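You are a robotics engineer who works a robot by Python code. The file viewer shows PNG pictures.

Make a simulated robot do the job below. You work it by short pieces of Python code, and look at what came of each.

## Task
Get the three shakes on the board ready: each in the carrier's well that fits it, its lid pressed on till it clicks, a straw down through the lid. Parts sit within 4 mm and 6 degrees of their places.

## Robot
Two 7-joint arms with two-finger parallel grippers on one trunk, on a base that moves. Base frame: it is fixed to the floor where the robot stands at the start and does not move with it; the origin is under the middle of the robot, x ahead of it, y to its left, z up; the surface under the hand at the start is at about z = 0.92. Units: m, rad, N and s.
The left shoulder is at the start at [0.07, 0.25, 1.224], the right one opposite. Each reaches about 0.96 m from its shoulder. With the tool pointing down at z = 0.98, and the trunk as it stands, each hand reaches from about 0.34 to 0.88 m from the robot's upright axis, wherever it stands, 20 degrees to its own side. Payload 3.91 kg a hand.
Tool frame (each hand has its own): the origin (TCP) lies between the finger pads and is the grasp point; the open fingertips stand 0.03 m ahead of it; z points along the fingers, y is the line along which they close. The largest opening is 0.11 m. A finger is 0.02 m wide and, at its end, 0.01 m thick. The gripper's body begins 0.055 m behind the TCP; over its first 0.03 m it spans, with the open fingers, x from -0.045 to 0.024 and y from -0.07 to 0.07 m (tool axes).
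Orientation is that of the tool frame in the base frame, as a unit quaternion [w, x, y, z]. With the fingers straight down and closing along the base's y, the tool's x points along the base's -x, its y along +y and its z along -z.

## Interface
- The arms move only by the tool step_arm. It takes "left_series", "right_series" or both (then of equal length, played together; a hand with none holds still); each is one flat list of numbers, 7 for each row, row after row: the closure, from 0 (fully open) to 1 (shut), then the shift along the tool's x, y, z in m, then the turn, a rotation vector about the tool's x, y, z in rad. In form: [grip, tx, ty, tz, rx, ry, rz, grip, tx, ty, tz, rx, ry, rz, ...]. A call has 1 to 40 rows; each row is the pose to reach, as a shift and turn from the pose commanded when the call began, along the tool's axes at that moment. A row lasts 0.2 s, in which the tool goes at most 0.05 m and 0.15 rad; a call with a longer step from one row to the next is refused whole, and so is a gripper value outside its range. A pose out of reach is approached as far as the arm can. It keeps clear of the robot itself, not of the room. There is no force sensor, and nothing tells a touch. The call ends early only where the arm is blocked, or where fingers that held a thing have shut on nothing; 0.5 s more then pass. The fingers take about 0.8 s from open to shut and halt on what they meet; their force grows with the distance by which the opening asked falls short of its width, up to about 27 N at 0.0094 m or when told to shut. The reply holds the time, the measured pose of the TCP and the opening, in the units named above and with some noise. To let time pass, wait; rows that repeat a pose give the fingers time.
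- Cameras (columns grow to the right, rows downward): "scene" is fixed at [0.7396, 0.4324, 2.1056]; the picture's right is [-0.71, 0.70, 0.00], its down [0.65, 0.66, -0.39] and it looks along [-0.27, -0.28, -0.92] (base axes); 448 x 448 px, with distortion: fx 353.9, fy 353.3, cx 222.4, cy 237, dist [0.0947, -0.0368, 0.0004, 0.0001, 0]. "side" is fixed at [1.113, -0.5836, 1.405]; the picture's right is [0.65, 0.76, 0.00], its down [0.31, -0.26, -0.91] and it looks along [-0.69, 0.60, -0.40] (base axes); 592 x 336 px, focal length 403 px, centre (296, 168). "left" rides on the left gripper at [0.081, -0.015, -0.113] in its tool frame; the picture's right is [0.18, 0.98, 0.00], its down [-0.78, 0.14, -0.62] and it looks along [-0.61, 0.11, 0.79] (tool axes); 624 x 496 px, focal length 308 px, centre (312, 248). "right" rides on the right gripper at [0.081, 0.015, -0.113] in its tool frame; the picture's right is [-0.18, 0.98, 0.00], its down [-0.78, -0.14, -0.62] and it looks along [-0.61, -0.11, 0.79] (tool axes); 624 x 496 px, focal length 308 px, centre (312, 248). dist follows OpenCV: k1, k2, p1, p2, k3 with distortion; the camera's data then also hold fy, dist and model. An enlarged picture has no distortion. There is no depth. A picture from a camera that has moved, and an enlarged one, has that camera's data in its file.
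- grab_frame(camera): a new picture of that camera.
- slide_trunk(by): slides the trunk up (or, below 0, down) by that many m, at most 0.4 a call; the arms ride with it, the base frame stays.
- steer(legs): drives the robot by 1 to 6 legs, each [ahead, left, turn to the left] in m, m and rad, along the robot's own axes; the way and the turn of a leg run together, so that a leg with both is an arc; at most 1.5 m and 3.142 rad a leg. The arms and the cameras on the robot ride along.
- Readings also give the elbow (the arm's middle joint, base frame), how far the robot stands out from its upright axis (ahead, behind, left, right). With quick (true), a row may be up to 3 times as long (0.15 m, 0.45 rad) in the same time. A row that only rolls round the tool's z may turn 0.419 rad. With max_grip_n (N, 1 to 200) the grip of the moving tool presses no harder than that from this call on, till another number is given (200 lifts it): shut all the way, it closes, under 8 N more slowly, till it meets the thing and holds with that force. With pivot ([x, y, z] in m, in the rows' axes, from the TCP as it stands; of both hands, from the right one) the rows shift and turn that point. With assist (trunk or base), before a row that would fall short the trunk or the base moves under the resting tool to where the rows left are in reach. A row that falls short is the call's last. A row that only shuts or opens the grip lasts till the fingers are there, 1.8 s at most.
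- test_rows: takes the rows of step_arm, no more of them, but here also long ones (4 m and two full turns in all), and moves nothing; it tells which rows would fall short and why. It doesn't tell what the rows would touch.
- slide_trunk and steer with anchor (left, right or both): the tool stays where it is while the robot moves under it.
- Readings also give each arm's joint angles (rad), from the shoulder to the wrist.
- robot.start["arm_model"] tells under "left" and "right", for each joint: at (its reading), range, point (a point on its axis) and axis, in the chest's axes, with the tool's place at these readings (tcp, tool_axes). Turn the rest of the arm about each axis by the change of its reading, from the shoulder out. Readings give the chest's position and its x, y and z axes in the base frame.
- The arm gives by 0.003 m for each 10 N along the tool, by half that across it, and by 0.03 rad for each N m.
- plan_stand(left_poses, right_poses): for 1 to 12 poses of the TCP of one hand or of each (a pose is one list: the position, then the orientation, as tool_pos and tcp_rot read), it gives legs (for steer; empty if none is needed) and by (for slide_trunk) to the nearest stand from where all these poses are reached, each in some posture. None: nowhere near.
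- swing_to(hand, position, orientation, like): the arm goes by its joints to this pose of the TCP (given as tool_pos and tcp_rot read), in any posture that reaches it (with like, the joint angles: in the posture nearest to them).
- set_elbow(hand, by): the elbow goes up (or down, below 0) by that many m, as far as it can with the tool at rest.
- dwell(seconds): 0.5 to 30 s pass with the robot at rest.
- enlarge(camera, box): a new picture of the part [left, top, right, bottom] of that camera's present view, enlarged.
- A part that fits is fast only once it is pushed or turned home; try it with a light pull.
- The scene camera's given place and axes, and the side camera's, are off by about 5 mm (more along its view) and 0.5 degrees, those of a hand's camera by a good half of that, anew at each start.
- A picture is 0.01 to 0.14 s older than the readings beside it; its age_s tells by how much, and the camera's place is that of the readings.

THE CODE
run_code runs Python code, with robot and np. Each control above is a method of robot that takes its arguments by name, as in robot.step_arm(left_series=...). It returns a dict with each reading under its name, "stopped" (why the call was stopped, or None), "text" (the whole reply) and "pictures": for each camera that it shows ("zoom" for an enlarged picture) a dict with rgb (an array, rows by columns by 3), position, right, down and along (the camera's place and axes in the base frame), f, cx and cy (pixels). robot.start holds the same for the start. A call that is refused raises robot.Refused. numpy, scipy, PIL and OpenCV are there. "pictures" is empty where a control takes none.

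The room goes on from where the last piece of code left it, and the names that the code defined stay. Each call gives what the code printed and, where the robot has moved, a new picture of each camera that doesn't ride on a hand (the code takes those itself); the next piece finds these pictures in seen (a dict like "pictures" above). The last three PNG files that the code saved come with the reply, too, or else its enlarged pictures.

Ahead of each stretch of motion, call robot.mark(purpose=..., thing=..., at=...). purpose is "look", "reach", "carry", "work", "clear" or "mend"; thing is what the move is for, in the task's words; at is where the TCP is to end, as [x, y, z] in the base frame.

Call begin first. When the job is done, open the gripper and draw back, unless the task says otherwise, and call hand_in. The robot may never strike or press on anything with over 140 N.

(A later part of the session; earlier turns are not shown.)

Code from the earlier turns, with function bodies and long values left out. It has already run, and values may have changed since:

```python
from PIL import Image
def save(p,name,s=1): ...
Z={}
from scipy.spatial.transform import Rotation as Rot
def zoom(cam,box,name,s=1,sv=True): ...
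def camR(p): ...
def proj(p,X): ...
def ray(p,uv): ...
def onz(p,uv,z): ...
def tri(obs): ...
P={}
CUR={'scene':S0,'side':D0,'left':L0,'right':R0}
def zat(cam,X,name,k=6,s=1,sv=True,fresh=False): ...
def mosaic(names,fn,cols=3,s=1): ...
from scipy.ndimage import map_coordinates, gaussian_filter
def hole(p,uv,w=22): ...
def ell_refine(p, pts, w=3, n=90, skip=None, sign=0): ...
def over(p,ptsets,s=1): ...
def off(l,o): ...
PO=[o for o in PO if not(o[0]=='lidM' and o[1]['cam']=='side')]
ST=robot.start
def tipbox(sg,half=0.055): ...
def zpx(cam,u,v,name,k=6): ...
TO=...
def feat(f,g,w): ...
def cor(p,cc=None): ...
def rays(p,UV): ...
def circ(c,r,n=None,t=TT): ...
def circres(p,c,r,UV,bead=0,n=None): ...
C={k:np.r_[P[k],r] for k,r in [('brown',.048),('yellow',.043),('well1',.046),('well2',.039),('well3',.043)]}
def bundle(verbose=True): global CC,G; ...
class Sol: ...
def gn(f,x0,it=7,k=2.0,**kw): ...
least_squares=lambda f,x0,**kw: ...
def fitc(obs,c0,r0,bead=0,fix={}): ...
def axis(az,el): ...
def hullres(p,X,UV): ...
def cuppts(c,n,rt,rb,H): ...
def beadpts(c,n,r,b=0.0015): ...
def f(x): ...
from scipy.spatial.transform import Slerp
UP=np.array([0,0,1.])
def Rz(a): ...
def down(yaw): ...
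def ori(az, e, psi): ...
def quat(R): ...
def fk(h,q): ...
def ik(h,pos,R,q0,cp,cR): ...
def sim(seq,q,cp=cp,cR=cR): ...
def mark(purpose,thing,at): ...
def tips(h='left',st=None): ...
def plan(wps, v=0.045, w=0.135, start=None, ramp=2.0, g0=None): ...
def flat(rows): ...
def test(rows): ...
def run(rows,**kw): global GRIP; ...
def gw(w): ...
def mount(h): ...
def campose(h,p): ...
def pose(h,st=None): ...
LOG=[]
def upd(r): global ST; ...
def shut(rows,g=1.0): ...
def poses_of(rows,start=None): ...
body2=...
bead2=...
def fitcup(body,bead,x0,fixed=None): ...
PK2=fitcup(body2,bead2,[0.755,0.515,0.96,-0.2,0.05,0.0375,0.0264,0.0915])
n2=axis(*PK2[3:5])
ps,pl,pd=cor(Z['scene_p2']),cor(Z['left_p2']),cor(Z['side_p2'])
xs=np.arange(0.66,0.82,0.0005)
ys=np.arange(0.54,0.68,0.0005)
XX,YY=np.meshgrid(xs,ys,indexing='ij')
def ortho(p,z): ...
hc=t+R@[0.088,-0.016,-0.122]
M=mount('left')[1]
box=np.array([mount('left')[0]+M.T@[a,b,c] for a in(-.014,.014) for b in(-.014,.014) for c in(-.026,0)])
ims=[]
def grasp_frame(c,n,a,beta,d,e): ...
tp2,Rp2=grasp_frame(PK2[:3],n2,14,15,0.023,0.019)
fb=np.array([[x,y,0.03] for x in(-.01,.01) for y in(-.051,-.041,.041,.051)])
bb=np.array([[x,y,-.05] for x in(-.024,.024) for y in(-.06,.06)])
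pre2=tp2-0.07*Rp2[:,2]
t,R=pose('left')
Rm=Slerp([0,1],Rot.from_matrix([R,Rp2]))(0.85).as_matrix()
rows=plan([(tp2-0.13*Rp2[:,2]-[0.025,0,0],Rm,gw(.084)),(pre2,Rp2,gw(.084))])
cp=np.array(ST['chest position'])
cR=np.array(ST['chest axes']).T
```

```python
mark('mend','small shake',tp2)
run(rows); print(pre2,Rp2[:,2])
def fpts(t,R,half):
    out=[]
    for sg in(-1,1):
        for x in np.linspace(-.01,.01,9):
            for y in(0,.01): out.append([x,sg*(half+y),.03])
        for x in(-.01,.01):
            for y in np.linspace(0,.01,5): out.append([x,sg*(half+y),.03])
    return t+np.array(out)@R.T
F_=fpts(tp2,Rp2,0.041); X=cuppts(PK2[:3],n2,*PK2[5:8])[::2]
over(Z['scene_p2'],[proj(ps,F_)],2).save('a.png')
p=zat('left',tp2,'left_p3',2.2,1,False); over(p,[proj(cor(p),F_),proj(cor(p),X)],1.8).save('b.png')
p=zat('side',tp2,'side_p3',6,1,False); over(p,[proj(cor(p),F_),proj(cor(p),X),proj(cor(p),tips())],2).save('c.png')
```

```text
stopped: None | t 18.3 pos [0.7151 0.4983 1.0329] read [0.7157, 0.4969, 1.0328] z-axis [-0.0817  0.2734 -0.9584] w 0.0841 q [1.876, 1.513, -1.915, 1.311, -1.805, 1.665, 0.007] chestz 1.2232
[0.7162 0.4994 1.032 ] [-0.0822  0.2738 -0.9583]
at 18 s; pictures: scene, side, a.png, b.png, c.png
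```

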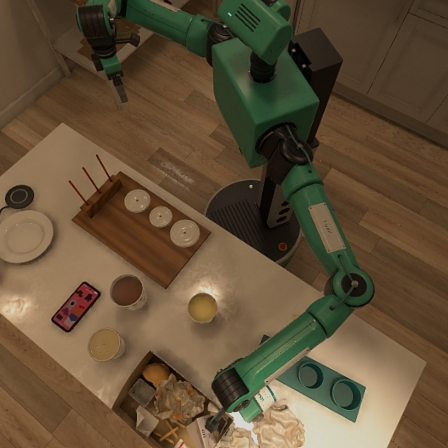

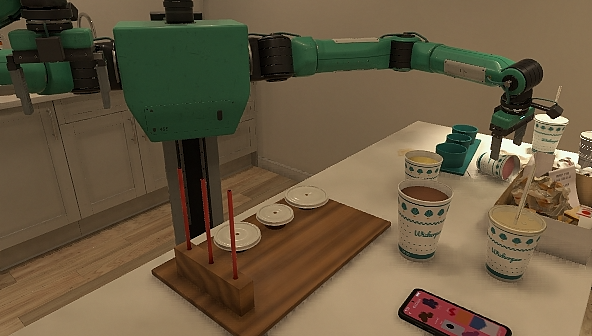

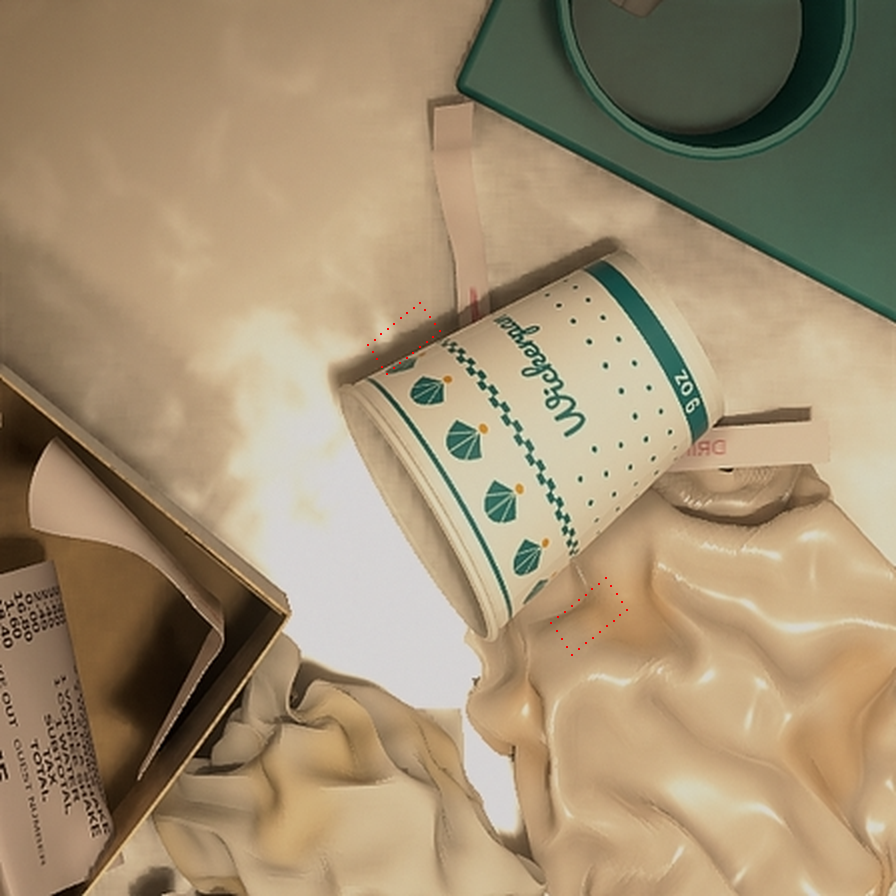

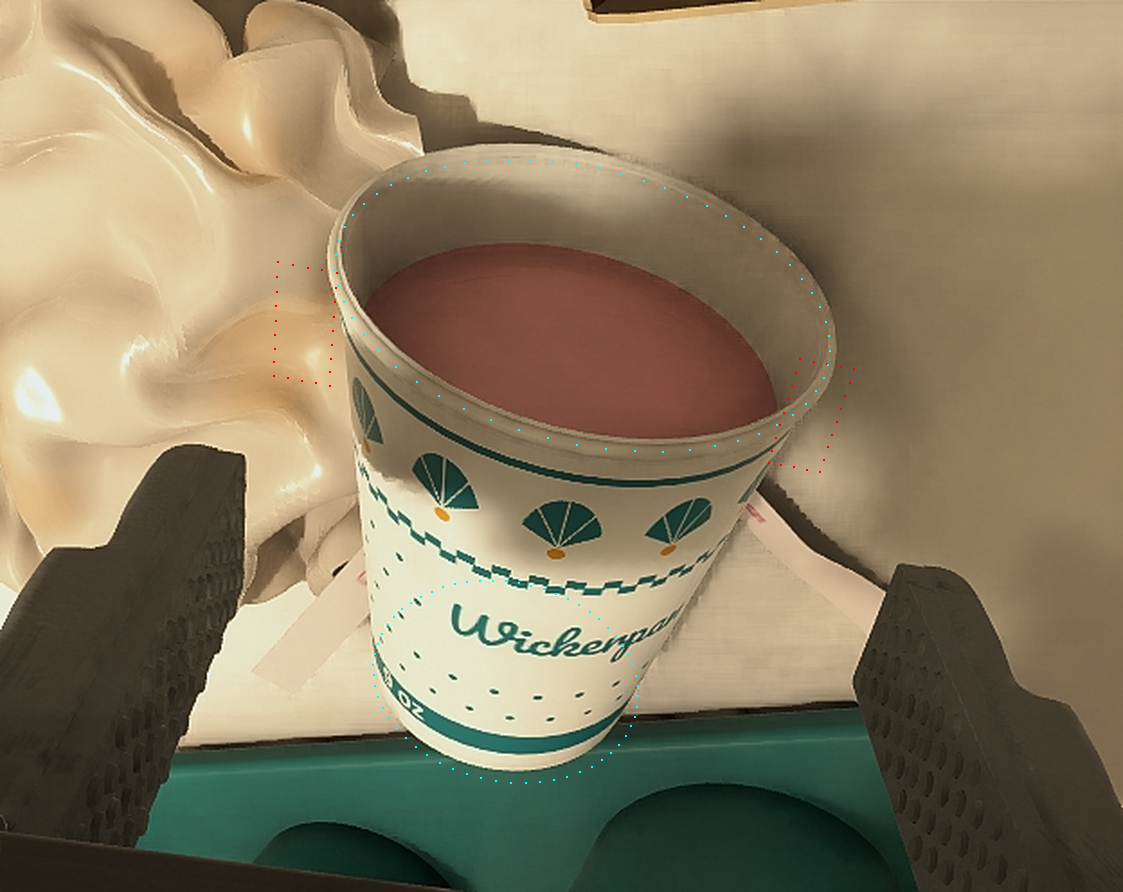

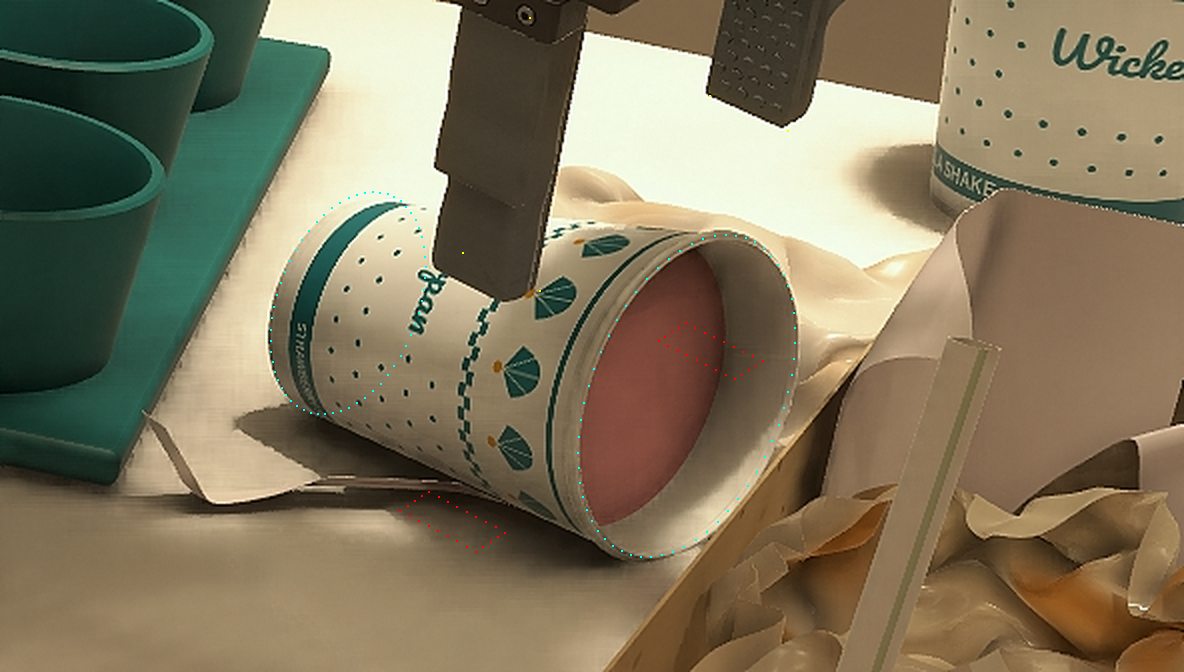

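```python
stA=LOG[3]; stB=LOG[4]
dots={'dA':[('scene_p2',2.2,(492,417)),('side_p2',2,(511,269)),('left_p2',1.8,(779,587)),('left_p3',1.8,(668,551))],
'dB':[('scene_p2',2.2,(531,471)),('side_p2',2,(560,218)),('left_p2',1.8,(706,533)),('left_p3',1.8,(556,554))],
'dC':[('scene_p2',2.2,(571,538)),('left_p2',1.8,(628,494)),('left_p3',1.8,(442,514))]}
for k,l in dots.items():
    P[k],e=tri([(cor(Z[n_]),np.array(uv)/s_) for n_,s_,uv in l]); print(k,P[k],e)
    for n_,s_,uv in l: PO.append((k,Z[n_],np.array(uv)/s_))
for i,uv in zip([3,2,1,0],[(1125,365.5),(1182,399),(1323,483),(1384,519)]): TO.append(('left',stA,('screw',i),Z['hscene'],(np.array(uv)-[947,0])/1.6*(716.8/716),0.7))
for i,uv in zip([0,1],[(530.5,492),(508,511)]): TO.append(('left',stA,('screw',i),Z['hside'],np.array(uv)/1.6,0.7))
TO+=[('left',stB,('corner',-1,1),Z['side_p3'],np.array([783,128])/2,1),('left',stB,('corner',-1,-1),Z['side_p3'],np.array([706,92])/2,1),('left',stB,('fscrew',1,1),Z['side_p3'],np.array([525,14])/2,0.8)]
TO=[(h,st,f_,p,uv,(s_*3 if h=='right' and p['cam']!='right' else s_)) for h,st,f_,p,uv,s_ in TO]
bundle()
bead2['left_p3']=(1.8,[(328,265),(345,205),(420,157),(520,143),(640,168),(760,228),(820,290),(836,345),(822,395)])
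body2['left_p3']=(1.8,[(352,400),(364,540),(373,660),(405,727),(460,761),(530,771),(590,750),(630,702),(700,580),(770,462)])
PK2=fitcup(body2,bead2,PK2); n2=axis(*PK2[3:5]); print(cuppts(PK2[:3],n2,*PK2[5:8])[120:,2].min())
```

```text
dA [0.7013 0.4975 0.9785] [1.0, 1.2, 1.5, 0.9]
dB [0.7036 0.5128 0.9877] [0.9, 1.2, 1.4, 0.9]
dC [0.708  0.5306 0.9886] [1.1, 0.8, 0.7]
scene [ 3.1789 -1.6294  1.0172  2.2145  5.9537 -6.1195] [0.8143 0.6963 0.467  0.6234 0.7914 0.4304]
side [-3.6    -1.6025 -3.736   2.8142 -0.1845  3.0727] [0.4254 0.6551 0.6141 0.6713 0.4899 0.5493]
left [-0.0315  2.25   -1.0086 -2.0158  0.8017  0.9288] [0.0784 0.2133 0.2865 0.819  0.5399 0.5001]
right [ 0.6973  3.6859  5.4315 -4.7185 -0.7348  1.1918] [0.0902 0.2122 0.2724 1.11   0.7129 0.4758]
G [ 0.0236 -0.0662  0.0251  0.0457  0.0097  0.0009  0.0284  0.0054  0.0165 -0.0505]
dA [0.7015 0.4975 0.9789] [0.2192 0.2439 0.3253]
dB [0.7038 0.5129 0.9881] [0.22   0.249  0.3229]
dC [0.708  0.5307 0.9885] [0.271  0.2658 0.5926]
lidL [ 0.4887 -0.0179  0.9617] [0.3109 0.2771 0.4013]
lidM [ 0.5243 -0.235   0.962 ] [0.3617 0.2975 0.4296]
lidS [ 0.5066 -0.1264  0.9618] [0.3323 0.2789 0.4124]
straw1b [ 0.5448 -0.3461  0.9889] [0.3725 0.3171 0.4482]
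straw1top [ 0.5449 -0.3459  1.1441] [0.3219 0.3078 0.3633]
straw2b [ 0.6038 -0.3364  0.9889] [0.38   0.3069 0.4462]
straw2top [ 0.604  -0.3363  1.1441] [0.3653 0.3123 0.3894]
straw3b [ 0.663  -0.3268  0.9889] [0.3848 0.3006 0.4477]
straw3top [ 0.6631 -0.3265  1.1442] [0.3555 0.3029 0.3909]
brown [0.7589 0.0375 1.061  0.0487] [0.2386 0.2203 0.3195 0.1165]
well1 [0.5723 0.4804 0.9792 0.0439] [0.2497 0.2538 0.3273 0.1245]
well2 [0.5367 0.587  0.979  0.037 ] [0.2884 0.3011 0.349  0.1328]
well3 [0.5028 0.6874 0.9785 0.0403] [0.3389 0.3783 0.3781 0.1466]
yellow [0.6317 0.2315 1.0363 0.043 ] [0.2268 0.203  0.3203 0.1277]
  res g [ 0.064  -1.5471  0.0081 -0.4291 -0.4172  0.3303 -3.9983 -0.3193  0.2386 -0.637 ]
  res ('right', ('corner', 1, -1), 'right') [0.3486 3.4225]
  res ('left', ('fscrew', 1, -1), 'scene') [ 2.034  -0.1413]
  res ('left', ('fscrew', 1, 1), 'scene') [ 1.7567 -0.2995]
  res ('left', ('screw', 0), 'scene') [-2.2808 -0.3753]
  res ('left', ('screw', 1), 'side') [1.2775 1.3316]
[ 0.7321  0.5168  0.9576 -0.2259  0.1253  0.0379  0.0268  0.0906] [-12.9421   7.1763] 0.8741221150704537
0.919686749669876
at 18 s; pictures: none, as the robot has not moved
```

```python
tp2,Rp2=grasp_frame(PK2[:3],n2,14,15,0.023,0.020)
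rows=plan([(tp2-0.035*Rp2[:,2],Rp2,gw(.083),0.4),(tp2,Rp2,gw(.080),0.2)],ramp=4)
run(shut(rows)); print(tp2); stG=ST
save(CUR['left'],'left.png',1.6); zat('side',tp2,'a',5,2); zat('scene',tp2+[0,0.05,0],'b',4,2)
```

```text
stopped: None | t 21.3 pos [0.7116 0.5176 0.9622] read [0.7107, 0.5162, 0.9646] z-axis [-0.0614  0.2744 -0.9597] w 0.0719 q [1.745, 1.522, -1.962, 1.279, -1.77, 1.468, -0.009] chestz 1.2232
[0.7105 0.5192 0.9643]
at 21 s; pictures: scene, side, left.png, a.png, b.png
```

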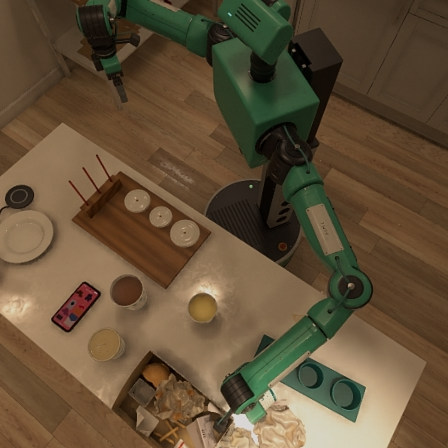

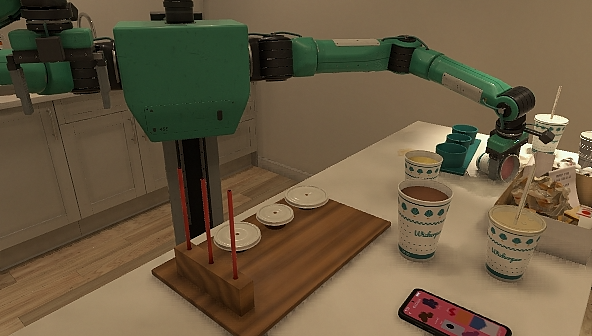

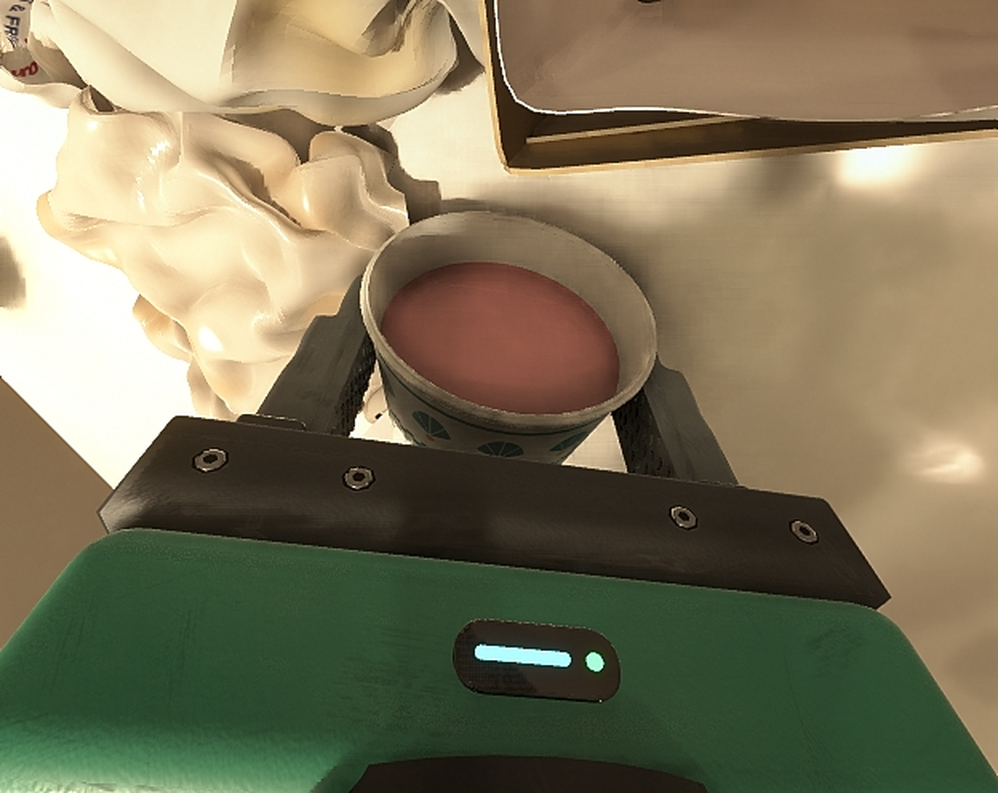

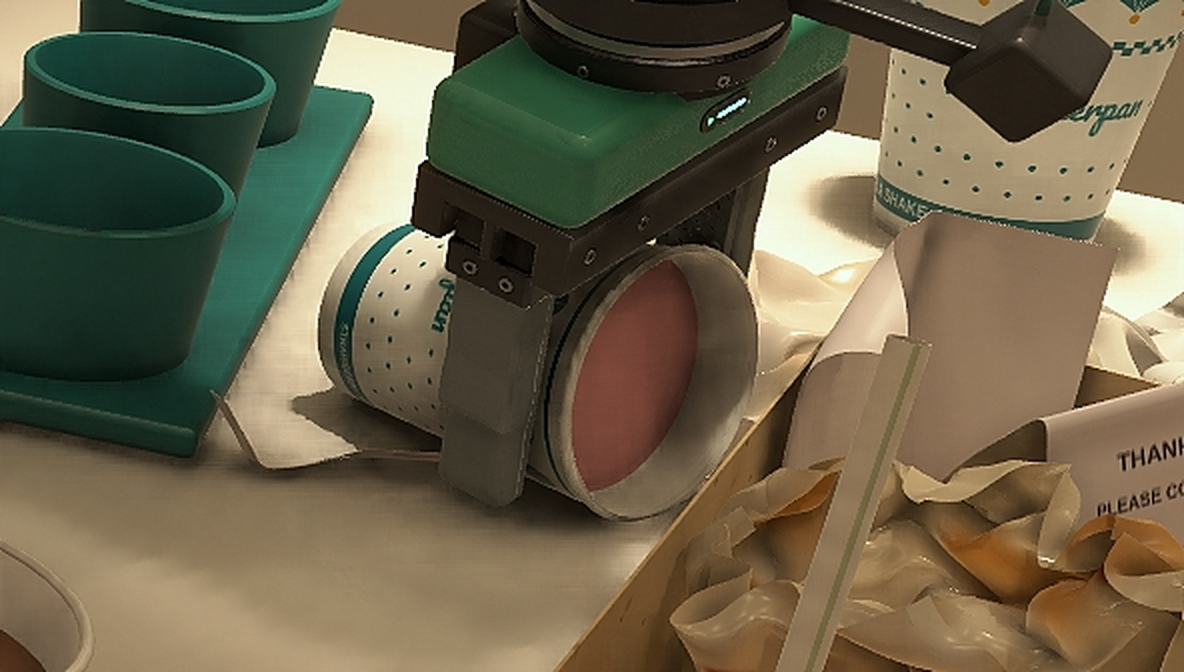

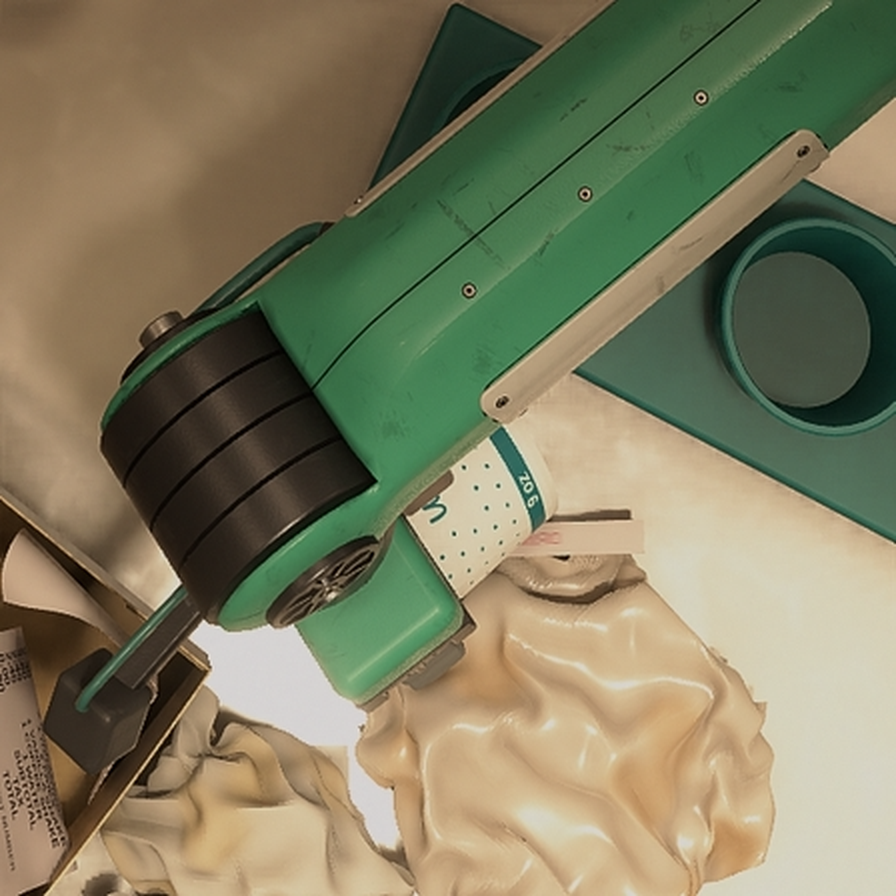

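```python
for i,uv in zip([3,2,1,0],[(590,257),(643,222.5),(771,143.5),(821,113.5)]): TO.append(('left',stG,('screw',i),Z['a'],np.array(uv)/2,0.7))
for sx,uv in [(-1,(470,267.5)),(1,(505.5,285))]: TO.append(('left',stG,('fscrew',1,sx),Z['a'],np.array(uv)/2,0.7))
W2=C['well2'][:3]; Hp=0.0906
tg,Rg=pose('left'); cin=Rg.T@(PK2[:3]-tg); nin=Rg.T@n2; print(cin,nin); cin[1]=0; nin[1]=0; nin/=np.linalg.norm(nin)
a=np.degrees(np.arcsin(-nin[2])); Rpl=ori(0,a,-180)
tpre=np.array([W2[0],W2[1],0.979+0.012+Hp])-Rpl@cin
Rm=Slerp([0,1],Rot.from_matrix([Rg,Rpl]))
wps=[(tg+[0,-0.008,0.045],Rg,1,0.4),([.675,.525,1.08],Rm(0.3).as_matrix(),1,0.6),([.57,.572,1.098],Rm(0.9).as_matrix(),1,0.6),(tpre,Rpl,1,0.4)]
rows=plan(wps,ramp=5)
for r_,(t,R) in zip(rows,poses_of(rows)):
    b=cuppts(t+R@cin,R@nin,.038,.0264,Hp); print(t,'lowest %.3f'%b[:,2].min())
test(plan(wps+[(tpre-[0,0,0.062],Rpl,1)]))
r=robot.test_rows(left_series=flat(rows)); print(r['text'])
if 'every row' in r['text']:
    mark('mend','small shake',tpre-[0,0,0.061]); run(rows); print(tpre,ST['left_elbow'])
    t,R=pose('left'); X=cuppts(t+R@cin,R@nin,.038,.0264,Hp)[::3]; Wc=circ(W2,C['well2'][3])[::8]
    p=CUR['left']; over(p,[proj(cor(p),X),proj(cor(p),Wc)],1.6).save('left.png')
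    p=zat('side',t-[0,0,0.04],'a',5,1,False); over(p,[proj(cor(p),X),proj(cor(p),Wc)],2).save('a.png')
    p=zat('scene',t-[0,0,0.04],'b',6,1,False); over(p,[proj(cor(p),X),proj(cor(p),Wc)],2).save('b.png')
```

```text
[ 0.0207 -0.0019  0.003 ] [ 0.9707 -0.004  -0.2402]
[0.7116 0.5166 0.9663] lowest 0.923
[0.7116 0.5139 0.9787] lowest 0.936
[0.7116 0.5106 0.9958] lowest 0.953
[0.7114 0.5096 1.0118] lowest 0.968
[0.7088 0.5107 1.0285] lowest 0.980
[0.703  0.5131 1.0453] lowest 0.992
[0.6951 0.5164 1.0599] lowest 1.002
[0.6864 0.5202 1.0713] lowest 1.010
[0.6777 0.5238 1.0786] lowest 1.013
[0.67   0.5272 1.082 ] lowest 1.013
[0.6624 0.5306 1.0849] lowest 1.013
[0.6547 0.5342 1.0875] lowest 1.014
[0.6467 0.5379 1.0898] lowest 1.014
[0.6384 0.5418 1.0918] lowest 1.015
[0.6297 0.5459 1.0936] lowest 1.015
[0.6204 0.5502 1.0951] lowest 1.016
[0.6105 0.5547 1.0962] lowest 1.017
[0.5997 0.5595 1.0971] lowest 1.019
[0.588  0.5645 1.0977] lowest 1.020
[0.5758 0.5696 1.098 ] lowest 1.022
[0.5649 0.574  1.0965] lowest 1.022
[0.5521 0.5787 1.0862] lowest 1.013
[0.5404 0.5829 1.0739] lowest 1.002
[0.5318 0.586  1.0651] lowest 0.994
[0.5289 0.587  1.0622] lowest 0.991
26 rows: every row is in reach
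every row is in reach
stopped: None | t 26.7 pos [0.5298 0.5892 1.0642] read [0.5284, 0.5863, 1.0647] z-axis [ 0.9701 -0.0001 -0.2427] w 0.0719 q [2.059, 2.56, -1.817, 1.855, -1.292, 0.49, -0.674] chestz 1.2232
[0.5289 0.587  1.0622] [-0.0037, 0.4593, 1.0673]
at 27 s; pictures: scene, side, left.png, a.png, b.png
```

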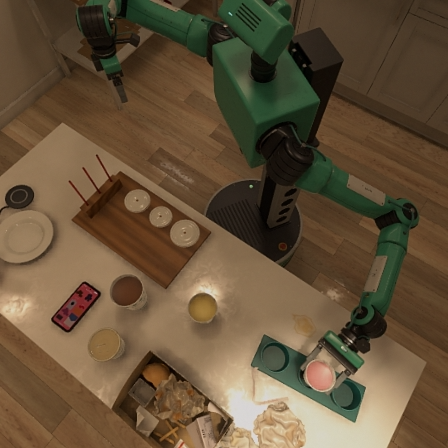

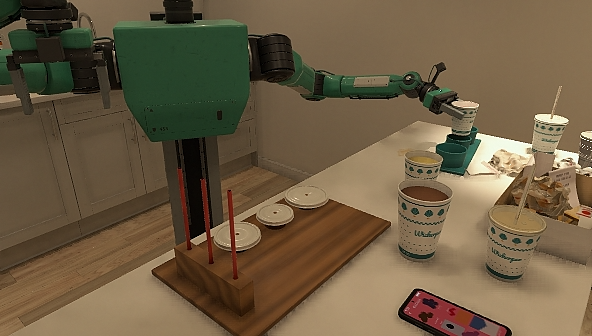

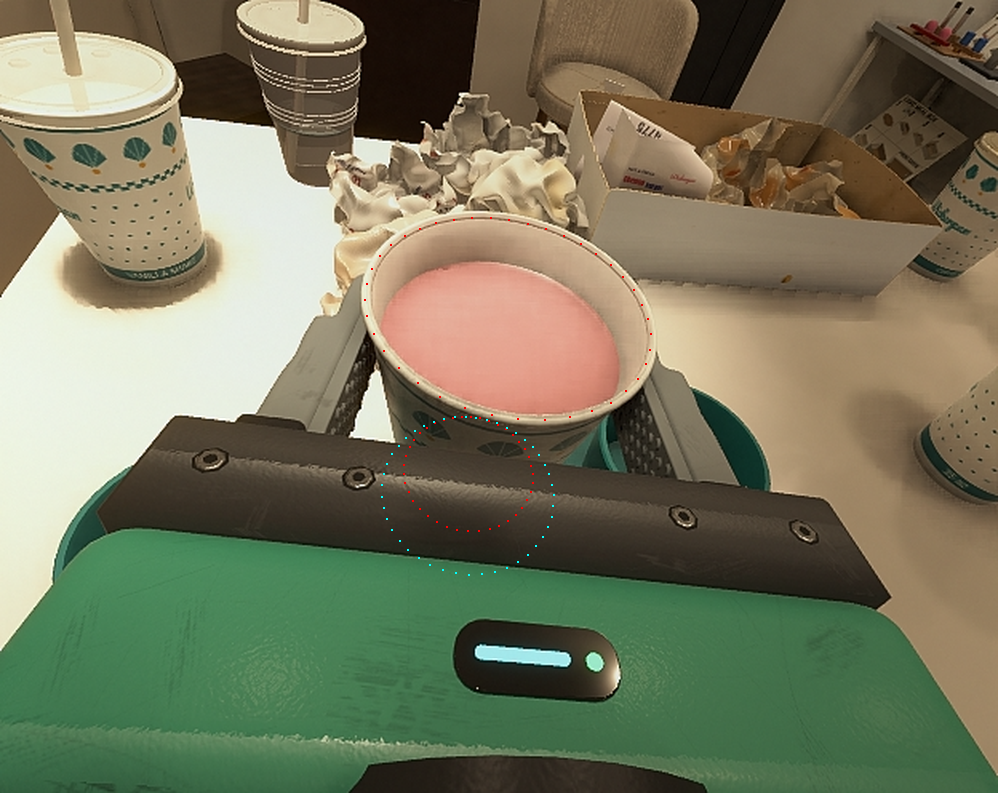

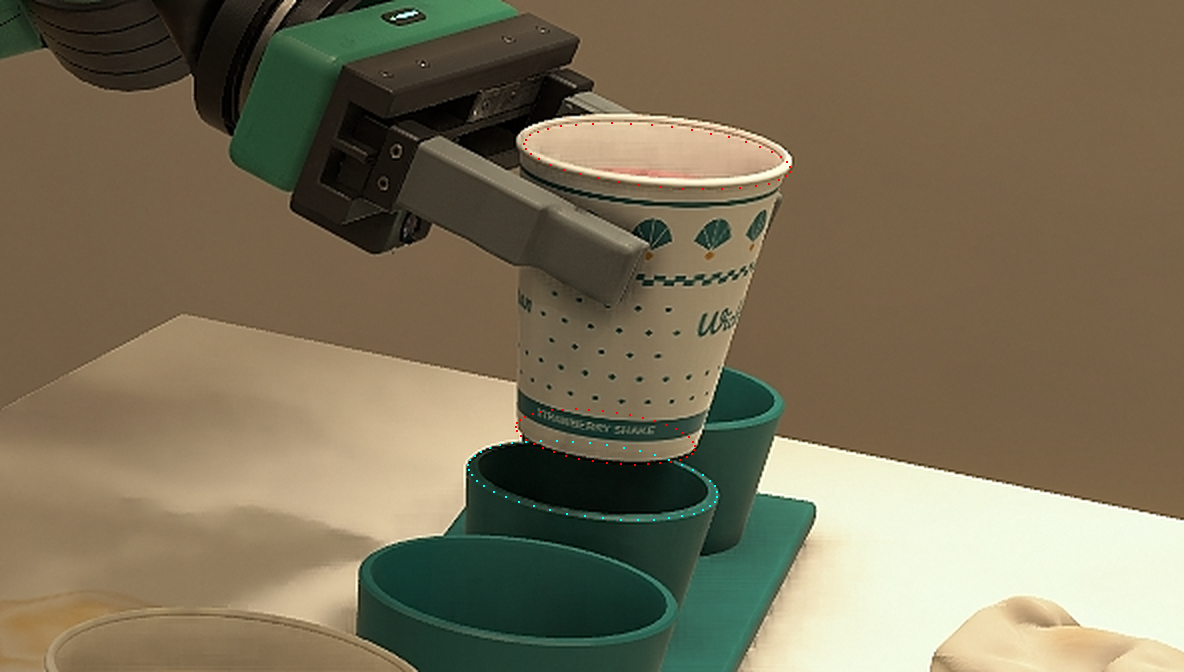

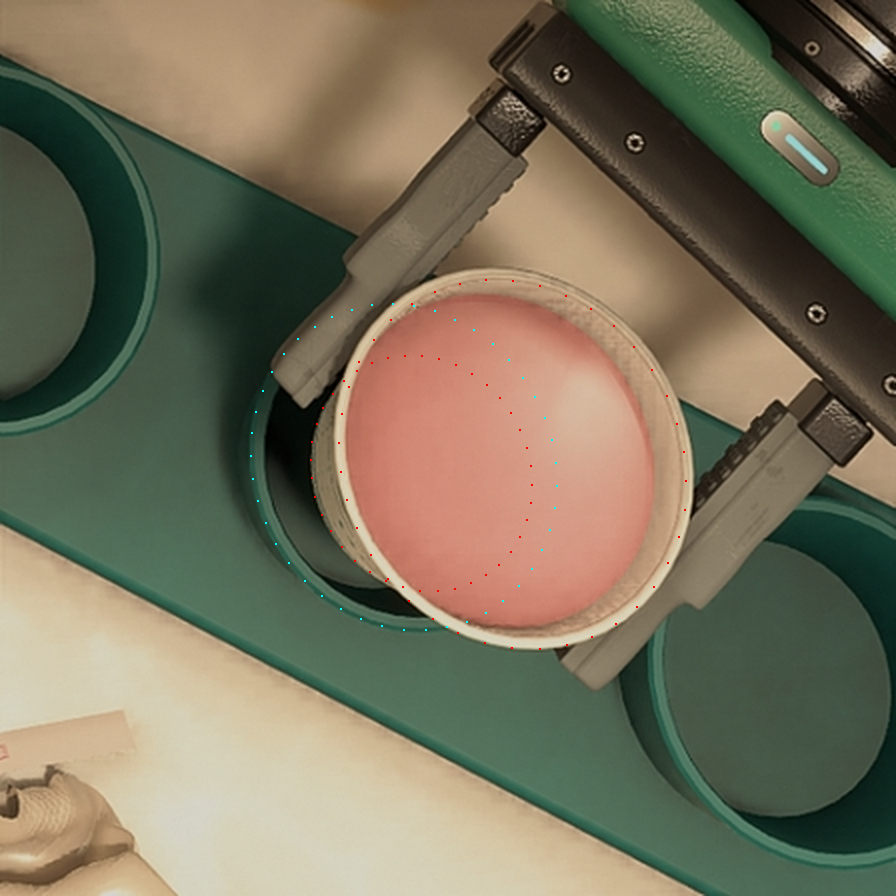

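```python
for i,uv in zip([3,2,1],[(562,73.5),(634.5,143),(816.5,313)]): TO.append(('left',ST,('screw',i),Z['b'],np.array(uv)/2,0.7))
for sx,uv in [(1,(396,151.5)),(-1,(383.5,184))]: TO.append(('left',ST,('fscrew',1,sx),Z['a'],np.array(uv)/2,0.7))
tset=np.array([W2[0],W2[1],0.9285+Hp])-Rpl@cin
mark('carry','small shake',tset)
run(plan([(tset+[0,0,0.03],Rpl,1,0.35),(tset,Rpl,1,0.2)],ramp=4)); print(tset)
t,R=pose('left'); X=cuppts(t+R@cin,R@nin,.038,.0264,Hp)[:120:3]; Wc=np.vstack([circ(C[k][:3],C[k][3])[::8] for k in('well1','well2','well3')])
p=CUR['left']; over(p,[proj(cor(p),X),proj(cor(p),Wc)],1.6).save('left.png')
p=zat('side',t-[0,0,0.02],'a',6,1,False); over(p,[proj(cor(p),X),proj(cor(p),Wc)],2).save('a.png')
p=zat('scene',t-[0,0,0.02],'b',6,1,False); over(p,[proj(cor(p),X),proj(cor(p),Wc)],2).save('b.png')
```

```text
stopped: None | t 28.5 pos [0.5281 0.5873 1.0034] read [0.5259, 0.5855, 1.0033] z-axis [ 0.9713  0.004  -0.2379] w 0.0719 q [2.03, 2.56, -1.976, 1.799, -1.019, 0.351, -0.993] chestz 1.2229
[0.5289 0.587  0.9997]
at 29 s; pictures: scene, side, left.png, a.png, b.png
```

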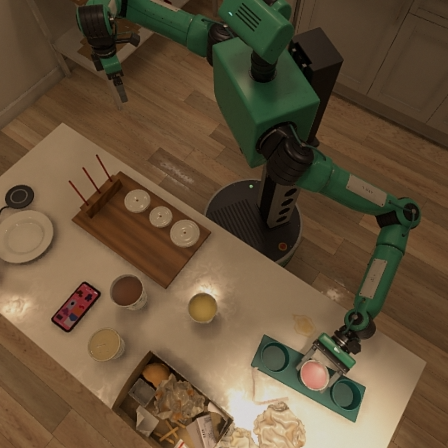

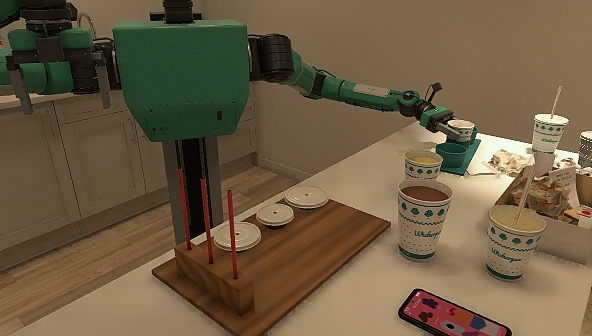

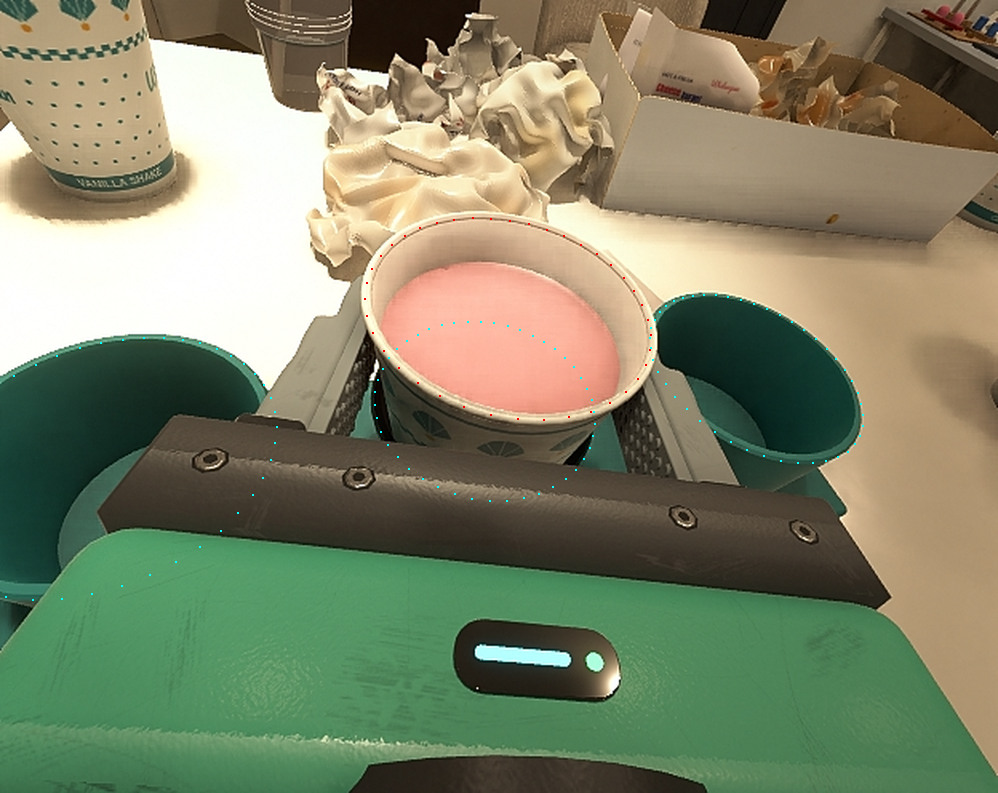

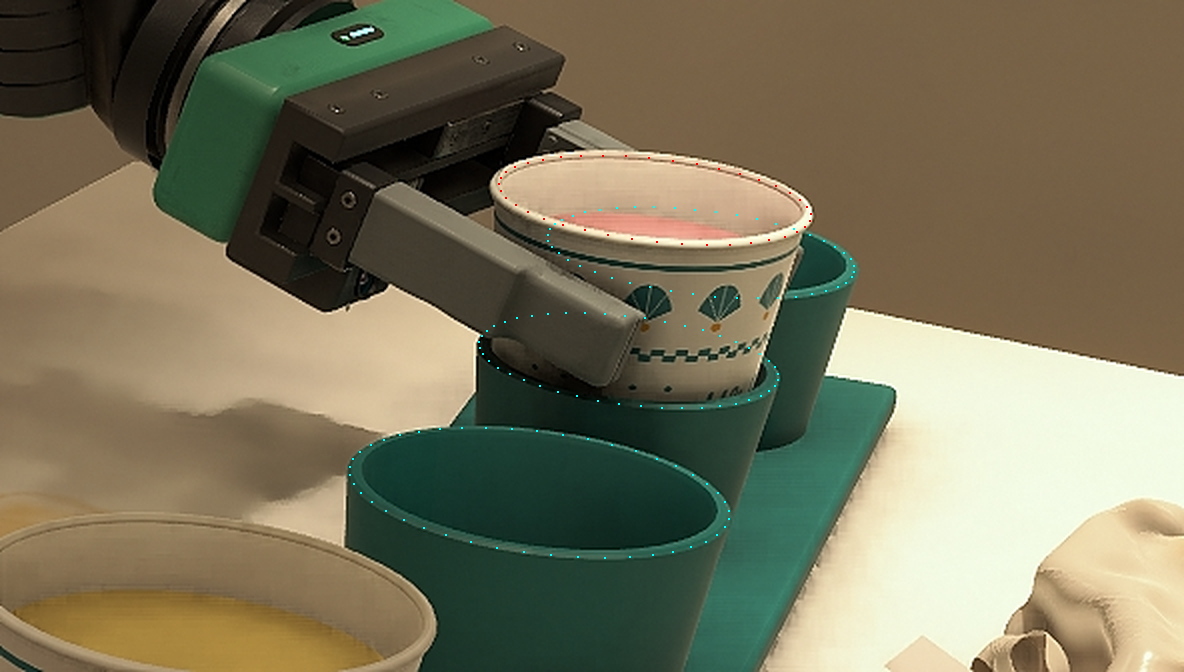

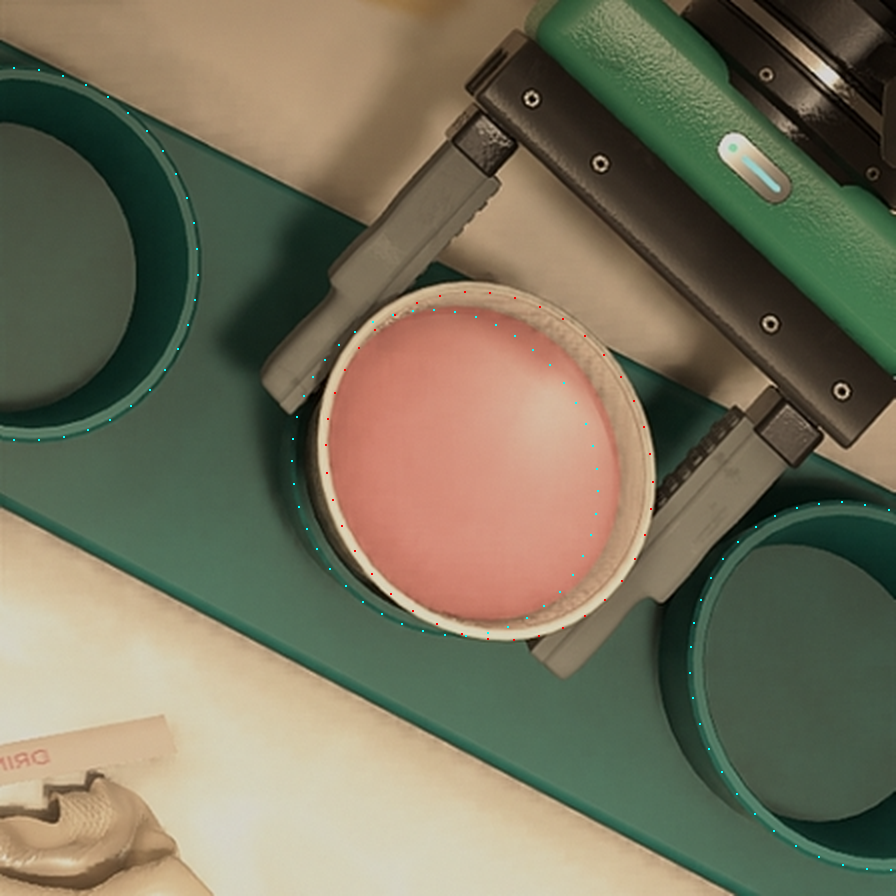

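```python
def boxpts(x,y,z,s=0.005):
    g=[np.linspace(a,b,max(2,int(abs(b-a)/s)+1)) for a,b in(x,y,z)]; X=np.stack(np.meshgrid(*g,indexing='ij'),-1)
    m=np.zeros(X.shape[:3],bool); m[[0,-1]]=1; m[:,[0,-1]]=1; m[:,:,[0,-1]]=1; return X[m]
BODY=np.vstack([boxpts((-.024,.024),(-.058,.058),(-.1,-.055)),boxpts((-.045,-.024),(-.02,.02),(-.11,-.065)),boxpts((-.05,.05),(-.05,.05),(-.24,-.14),.01),boxpts((-.035,.035),(-.035,.035),(-.14,-.1),.01),boxpts((.07,.108),(-.033,0),(-.143,-.104))])
def gpts(w): return np.vstack([BODY]+[boxpts((-.01,.01),(s*w/2,s*(w/2+th)),z,.004) for s in(-1,1) for th,z in((.01,(0,.03)),(.016,(-.055,0)))])
def cone(c,r_top,r_bot,z0): return (np.array(c[:2]),r_top,r_bot,z0,c[2])
OB={'pink':cone([*W2[:2],1.025],.039,.027,.932),'yellow':cone(C['yellow'][:3]+[0,0,.0015],.044,.031,.92),'brown':cone(C['brown'][:3]+[0,0,.0015],.0497,.035,.92),'tan':cone([.9,.11,1.135],.05,.05,.92),'vanilla':cone([.69,.83,1.17],.055,.055,.92)}
for k in('well1','well2','well3'): OB[k]=cone(C[k][:3],C[k][3],C[k][3],.92)
for k,r_ in(('lidS',.0411),('lidM',.047),('lidL',.0525)): OB[k]=cone(P[k]+[0,0,.002],r_,r_,.92)
for i in'123': OB['straw'+i]=cone(P[f'straw{i}top'],.0035,.0035,.92)
OB['righthand']=cone([.346,-.448,1.5],.075,.075,1.2)
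def sd(X,o):
    c,rt,rb,z0,z1=o; r=rb+(rt-rb)*np.clip((X[:,2]-z0)/(z1-z0),0,1); a=np.linalg.norm(X[:,:2]-c,axis=1)-r; b=np.maximum(X[:,2]-z1,z0-X[:,2])
    return (np.hypot(np.maximum(a,0),np.maximum(b,0))+np.minimum(np.maximum(a,b),0)).min()
def clear(rows,held=None,w=None,start=None,skip=()):
    best={}; rr=np.vstack([rows[:1]]+[[(a+b)/2,b] for a,b in zip(rows[:-1],rows[1:])])
    for i,(r_,(t,R)) in enumerate(zip(rr,poses_of(rr,start))):
        X=gpts(w or (1-r_[0])*.11); X=X if held is None else np.vstack([X,held]); X=t+X@R.T
        for k,o in OB.items():
            if k in skip: continue
            d=sd(X,o)
            if d<best.get(k,(9,))[0]: best[k]=(round(float(d),4),i/2)
        if X[:,2].min()-.92<best.get('table',(9,))[0]: best['table']=(round(float(X[:,2].min()-.92),4),i/2)
    print('clearances',{k:v for k,v in best.items() if v[0]<0.04})
def side_grasp(c,az,a=18,d=0.026,e=0.022):
    R=ori(az,a,-180); return np.array(c[:3])-[0,0,d]-(0.029-e)*R[:,2],R
ty,Ry=side_grasp(C['yellow'],-42,e=0.024)
t,R=pose('left')
rows=plan([(t-0.05*R[:,2]+[0,0,0.012],R,gw(.098),0.6),([.465,.53,1.07],ori(-8,18,-180),gw(.105)),(ty-0.095*Ry[:,2]+[0,0,.005],Ry,0),(ty-0.06*Ry[:,2],Ry,0,0.6)],g0=gw(.098))
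rows=np.vstack([[gw(.098),0,0,0,0,0,0],rows]); clear(rows); test(rows)
q1=sim([('m',[.465,.53,1.07],ori(-8,18,-180)),('pre',ty-0.095*Ry[:,2],Ry),('y',ty,Ry),('up',ty+[0,0.05,.11],ori(-35,18,-180)),('m',[.6,.5,1.16],ori(-10,18,-180)),('w3',[.496,.686,1.12],ori(8,18,-180)),('w3',[.496,.686,1.025],ori(8,18,-180)),('m',[.48,.5,1.12],ori(-15,18,-180)),('m',[.6,.2,1.1],ori(-45,18,-180)),('b',*side_grasp(C['brown'],-55)),('m',[.66,.25,1.13],ori(-40,18,-180)),('w1',[.565,.48,1.05],ori(-15,18,-180))],np.array(ST['left_joint angles']),cp,cR)
```

```text
clearances {'pink': (0.0108, 3.5), 'yellow': (0.0195, 13.0), 'well1': (0.0102, 0.0), 'well2': (0.0159, 0.0), 'well3': (0.0152, 0.0)}
14 rows: every row is in reach
m [ 1.36  2.57 -1.86  2.02  0.31  0.33 -2.01] 0.0029 [-0.04  0.47  1.29]
pre [ 1.34  2.15 -1.84  2.17  0.22  0.32 -2.07] 0.0 [0.12 0.53 1.26]
y [ 1.58  1.91 -2.03  2.1   0.27  0.13 -2.13] 0.0002 [0.2  0.54 1.21]
up [ 1.09  2.07 -1.42  2.16  0.3   0.13 -1.87] 0.0004 [0.16 0.53 1.31]
m [ 1.1   2.32 -1.47  1.95  0.37  0.18 -1.79] 0.0 [0.07 0.51 1.34]
w3 [ 1.26  2.44 -1.73  1.68  0.37  0.29 -1.83] 0.0001 [0.01 0.5  1.31]
w3 [ 1.52  2.4  -1.94  1.62  0.32  0.27 -1.97] 0.0001 [0.01 0.51 1.23]
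m [ 1.24  2.56 -1.71  2.06  0.27  0.41 -1.89] 0.0001 [-0.03  0.47  1.33]
m [ 1.14  1.98 -1.48  2.27  0.22  0.1  -1.89] 0.0001 [0.19 0.53 1.28]
b [ 1.56  1.33 -1.91  1.84  0.11  0.06 -1.8 ] 0.0006 [0.42 0.45 1.22]
m [ 1.01  1.96 -1.28  2.1  -0.01  0.15 -1.55] 0.0005 [0.21 0.53 1.3 ]
w1 [ 1.5   2.33 -1.87  1.97 -0.    0.22 -1.74] 0.0002 [0.04 0.52 1.24]
at 29 s; pictures: scene, side
```

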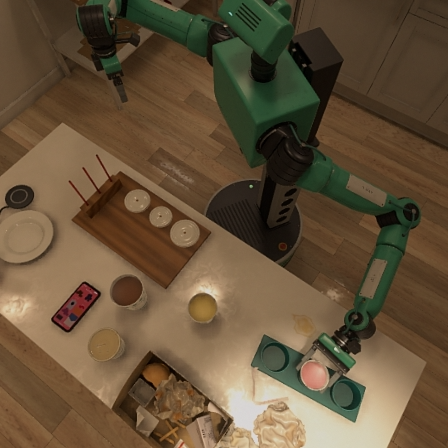

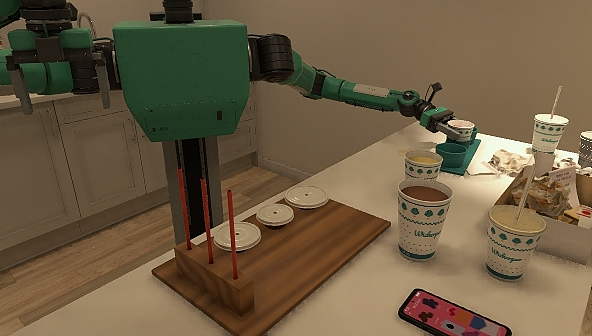

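```python
ty,Ry=side_grasp(C['yellow'],-20,e=0.024)
q1=sim([('r',t-0.05*R[:,2]+[0,0,0.02],R),('m',[.485,.53,1.08],ori(-3,18,-180)),('m',[.51,.38,1.07],ori(-12,18,-180)),('pre',ty-0.09*Ry[:,2],Ry),('y',ty,Ry),('up',ty+[0,0.05,.11],ori(-17,18,-180)),('m',[.6,.5,1.14],ori(3,18,-180)),('w3',[.496,.686,1.12],ori(15,18,-180)),('w3',[.496,.686,1.025],ori(15,18,-180)),('m',[.48,.5,1.12],ori(0,18,-180)),('m',[.6,.2,1.1],ori(-25,18,-180)),('b',*side_grasp(C['brown'],-32)),('m',[.66,.25,1.13],ori(-18,18,-180)),('w1',[.565,.48,1.05],ori(0,18,-180))],np.array(ST['left_joint angles']),cp,cR)
rows=plan([(t-0.045*R[:,2]+[0,0,0.022],R,gw(.098),0.6),([.48,.53,1.075],ori(-3,18,-180),gw(.105)),(ty-0.105*Ry[:,2]+[0,0.012,.005],Ry,0),(ty-0.06*Ry[:,2],Ry,0,0.6)],g0=gw(.098))
rows=np.vstack([[gw(.098),0,0,0,0,0,0],rows]); clear(rows); test(rows)
```

```text
r [ 1.67  2.57 -1.94  1.88 -0.1   0.25 -1.72] 0.0021 [-0.04  0.47  1.18]
m [ 1.45  2.56 -1.82  2.06 -0.05  0.17 -1.64] 0.0001 [-0.04  0.48  1.26]
m [ 1.48  2.47 -1.88  2.34 -0.09 -0.06 -1.67] 0.0001 [-0.01  0.49  1.24]
pre [ 1.62  2.21 -2.07  2.44 -0.17 -0.31 -1.69] 0.0001 [0.09 0.53 1.2 ]
y [ 1.8   1.93 -2.24  2.28 -0.24 -0.43 -1.57] 0.0001 [0.2  0.54 1.18]
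up [ 1.34  2.05 -1.56  2.31  0.26 -0.35 -1.8 ] 0.0005 [0.15 0.54 1.26]
m [ 1.27  2.3  -1.55  2.06  0.33 -0.18 -1.77] 0.0001 [0.06 0.52 1.3 ]
w3 [ 1.31  2.46 -1.71  1.75  0.32  0.1  -1.77] 0.0001 [0.   0.49 1.3 ]
w3 [ 1.59  2.44 -1.93  1.69  0.23  0.09 -1.89] 0.0001 [0.   0.5  1.21]
m [ 1.    2.57 -1.71  2.2   1.5   0.33 -2.95] 0.0017 [0.   0.46 1.4 ]
m [ 1.97  2.04 -2.08  2.43  0.54 -0.51 -2.29] 0.0008 [0.17 0.53 1.15]
b [ 1.5   1.3  -1.85  2.01 -0.06 -0.53 -1.51] 0.0005 [0.43 0.44 1.21]
m [ 1.3   1.92 -1.48  2.28  0.32 -0.43 -1.82] 0.0003 [0.21 0.54 1.26]
w1 [ 1.6   2.36 -1.91  2.1   0.17 -0.15 -1.88] 0.0002 [0.03 0.51 1.21]
clearances {'pink': (0.0104, 1.5), 'yellow': (0.0195, 13.0), 'well1': (0.0102, 0.0), 'well2': (0.0159, 0.0), 'well3': (0.0152, 0.0)}
14 rows: every row is in reach
at 29 s; pictures: scene, side
```

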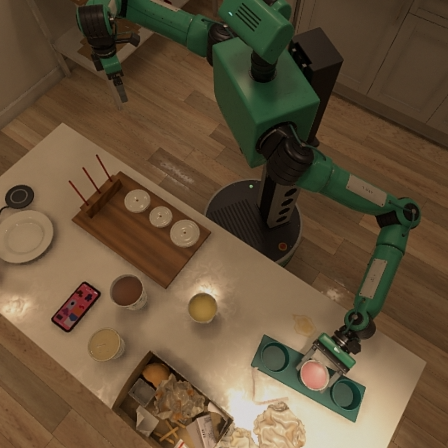

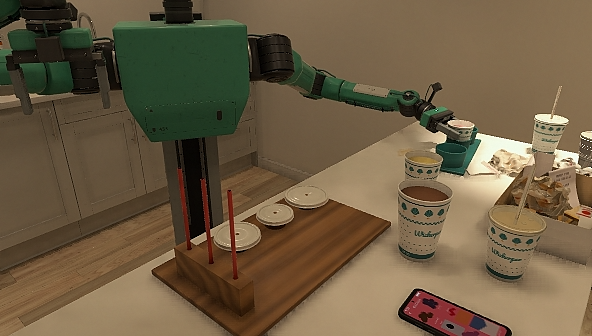

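```python
ty=C['yellow'][:3]-[0,0,0.008]; Ry=down(108)
t,R=pose('left'); Rm=Slerp([0,1],Rot.from_matrix([R,Ry]))
rows1=np.array([[gw(.098),0,0,0,0,0,0]])
rows=plan([(t+[-0.012,0,0.05],R,gw(.098),0.6),([.54,.53,1.12],Rm(0.3).as_matrix(),gw(.105)),(ty+[-0.005,0.03,0.11],Ry,0),(ty+[0,0,0.06],Ry,0,0.6)],g0=gw(.098))
clear(rows); r=robot.test_rows(left_series=flat(rows)); print(len(rows),r['text'])
if 'every row' in r['text']:
    mark('clear','small shake',t); run(rows1); t,R=pose('left')
    rows=plan([(t+[-0.012,0,0.05],R,gw(.098),0.6),([.54,.53,1.12],Rm(0.3).as_matrix(),gw(.105)),(ty+[-0.005,0.03,0.11],Ry,0),(ty+[0,0,0.06],Ry,0,0.6)])
    mark('reach','medium shake',ty); run(rows); print(ty)
    p=CUR['left']; over(p,[proj(cor(p),circ(C['yellow'][:3],C['yellow'][3])[::8])],1.6).save('left.png')
    X=circ([*W2[:2],1.023],.0379)[::8]
    for c in('side','scene'):
        p=zat(c,[*W2[:2],1.01],c+'_pinkset',6,1,False); over(p,[proj(cor(p),X),proj(cor(p),Wc)],2).save(c+'.png')
```

```text
clearances {'pink': (0.0097, 0.5), 'yellow': (0.0233, 18.0), 'well1': (0.0196, 0.0), 'well2': (0.0228, 0.0), 'well3': (0.0254, 0.0)}
19 every row is in reach
stopped: None | t 29.3 pos [0.5277 0.5854 1.0008] read [0.5267, 0.5831, 1.0006] z-axis [ 0.9711  0.0027 -0.2386] w 0.0977 q [2.035, 2.564, -1.981, 1.801, -1.021, 0.347, -0.997] chestz 1.2222
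stopped: None | t 33.8 pos [0.63   0.2316 1.0861] read [0.631, 0.2299, 1.0873] z-axis [-0.0001 -0.001  -1.    ] w 0.1074 q [0.787, 1.45, -0.574, 1.943, -1.574, 1.801, -0.433] chestz 1.2237
[0.6317 0.2315 1.0283]
at 34 s; pictures: scene, side, left.png, side.png, scene.png
```

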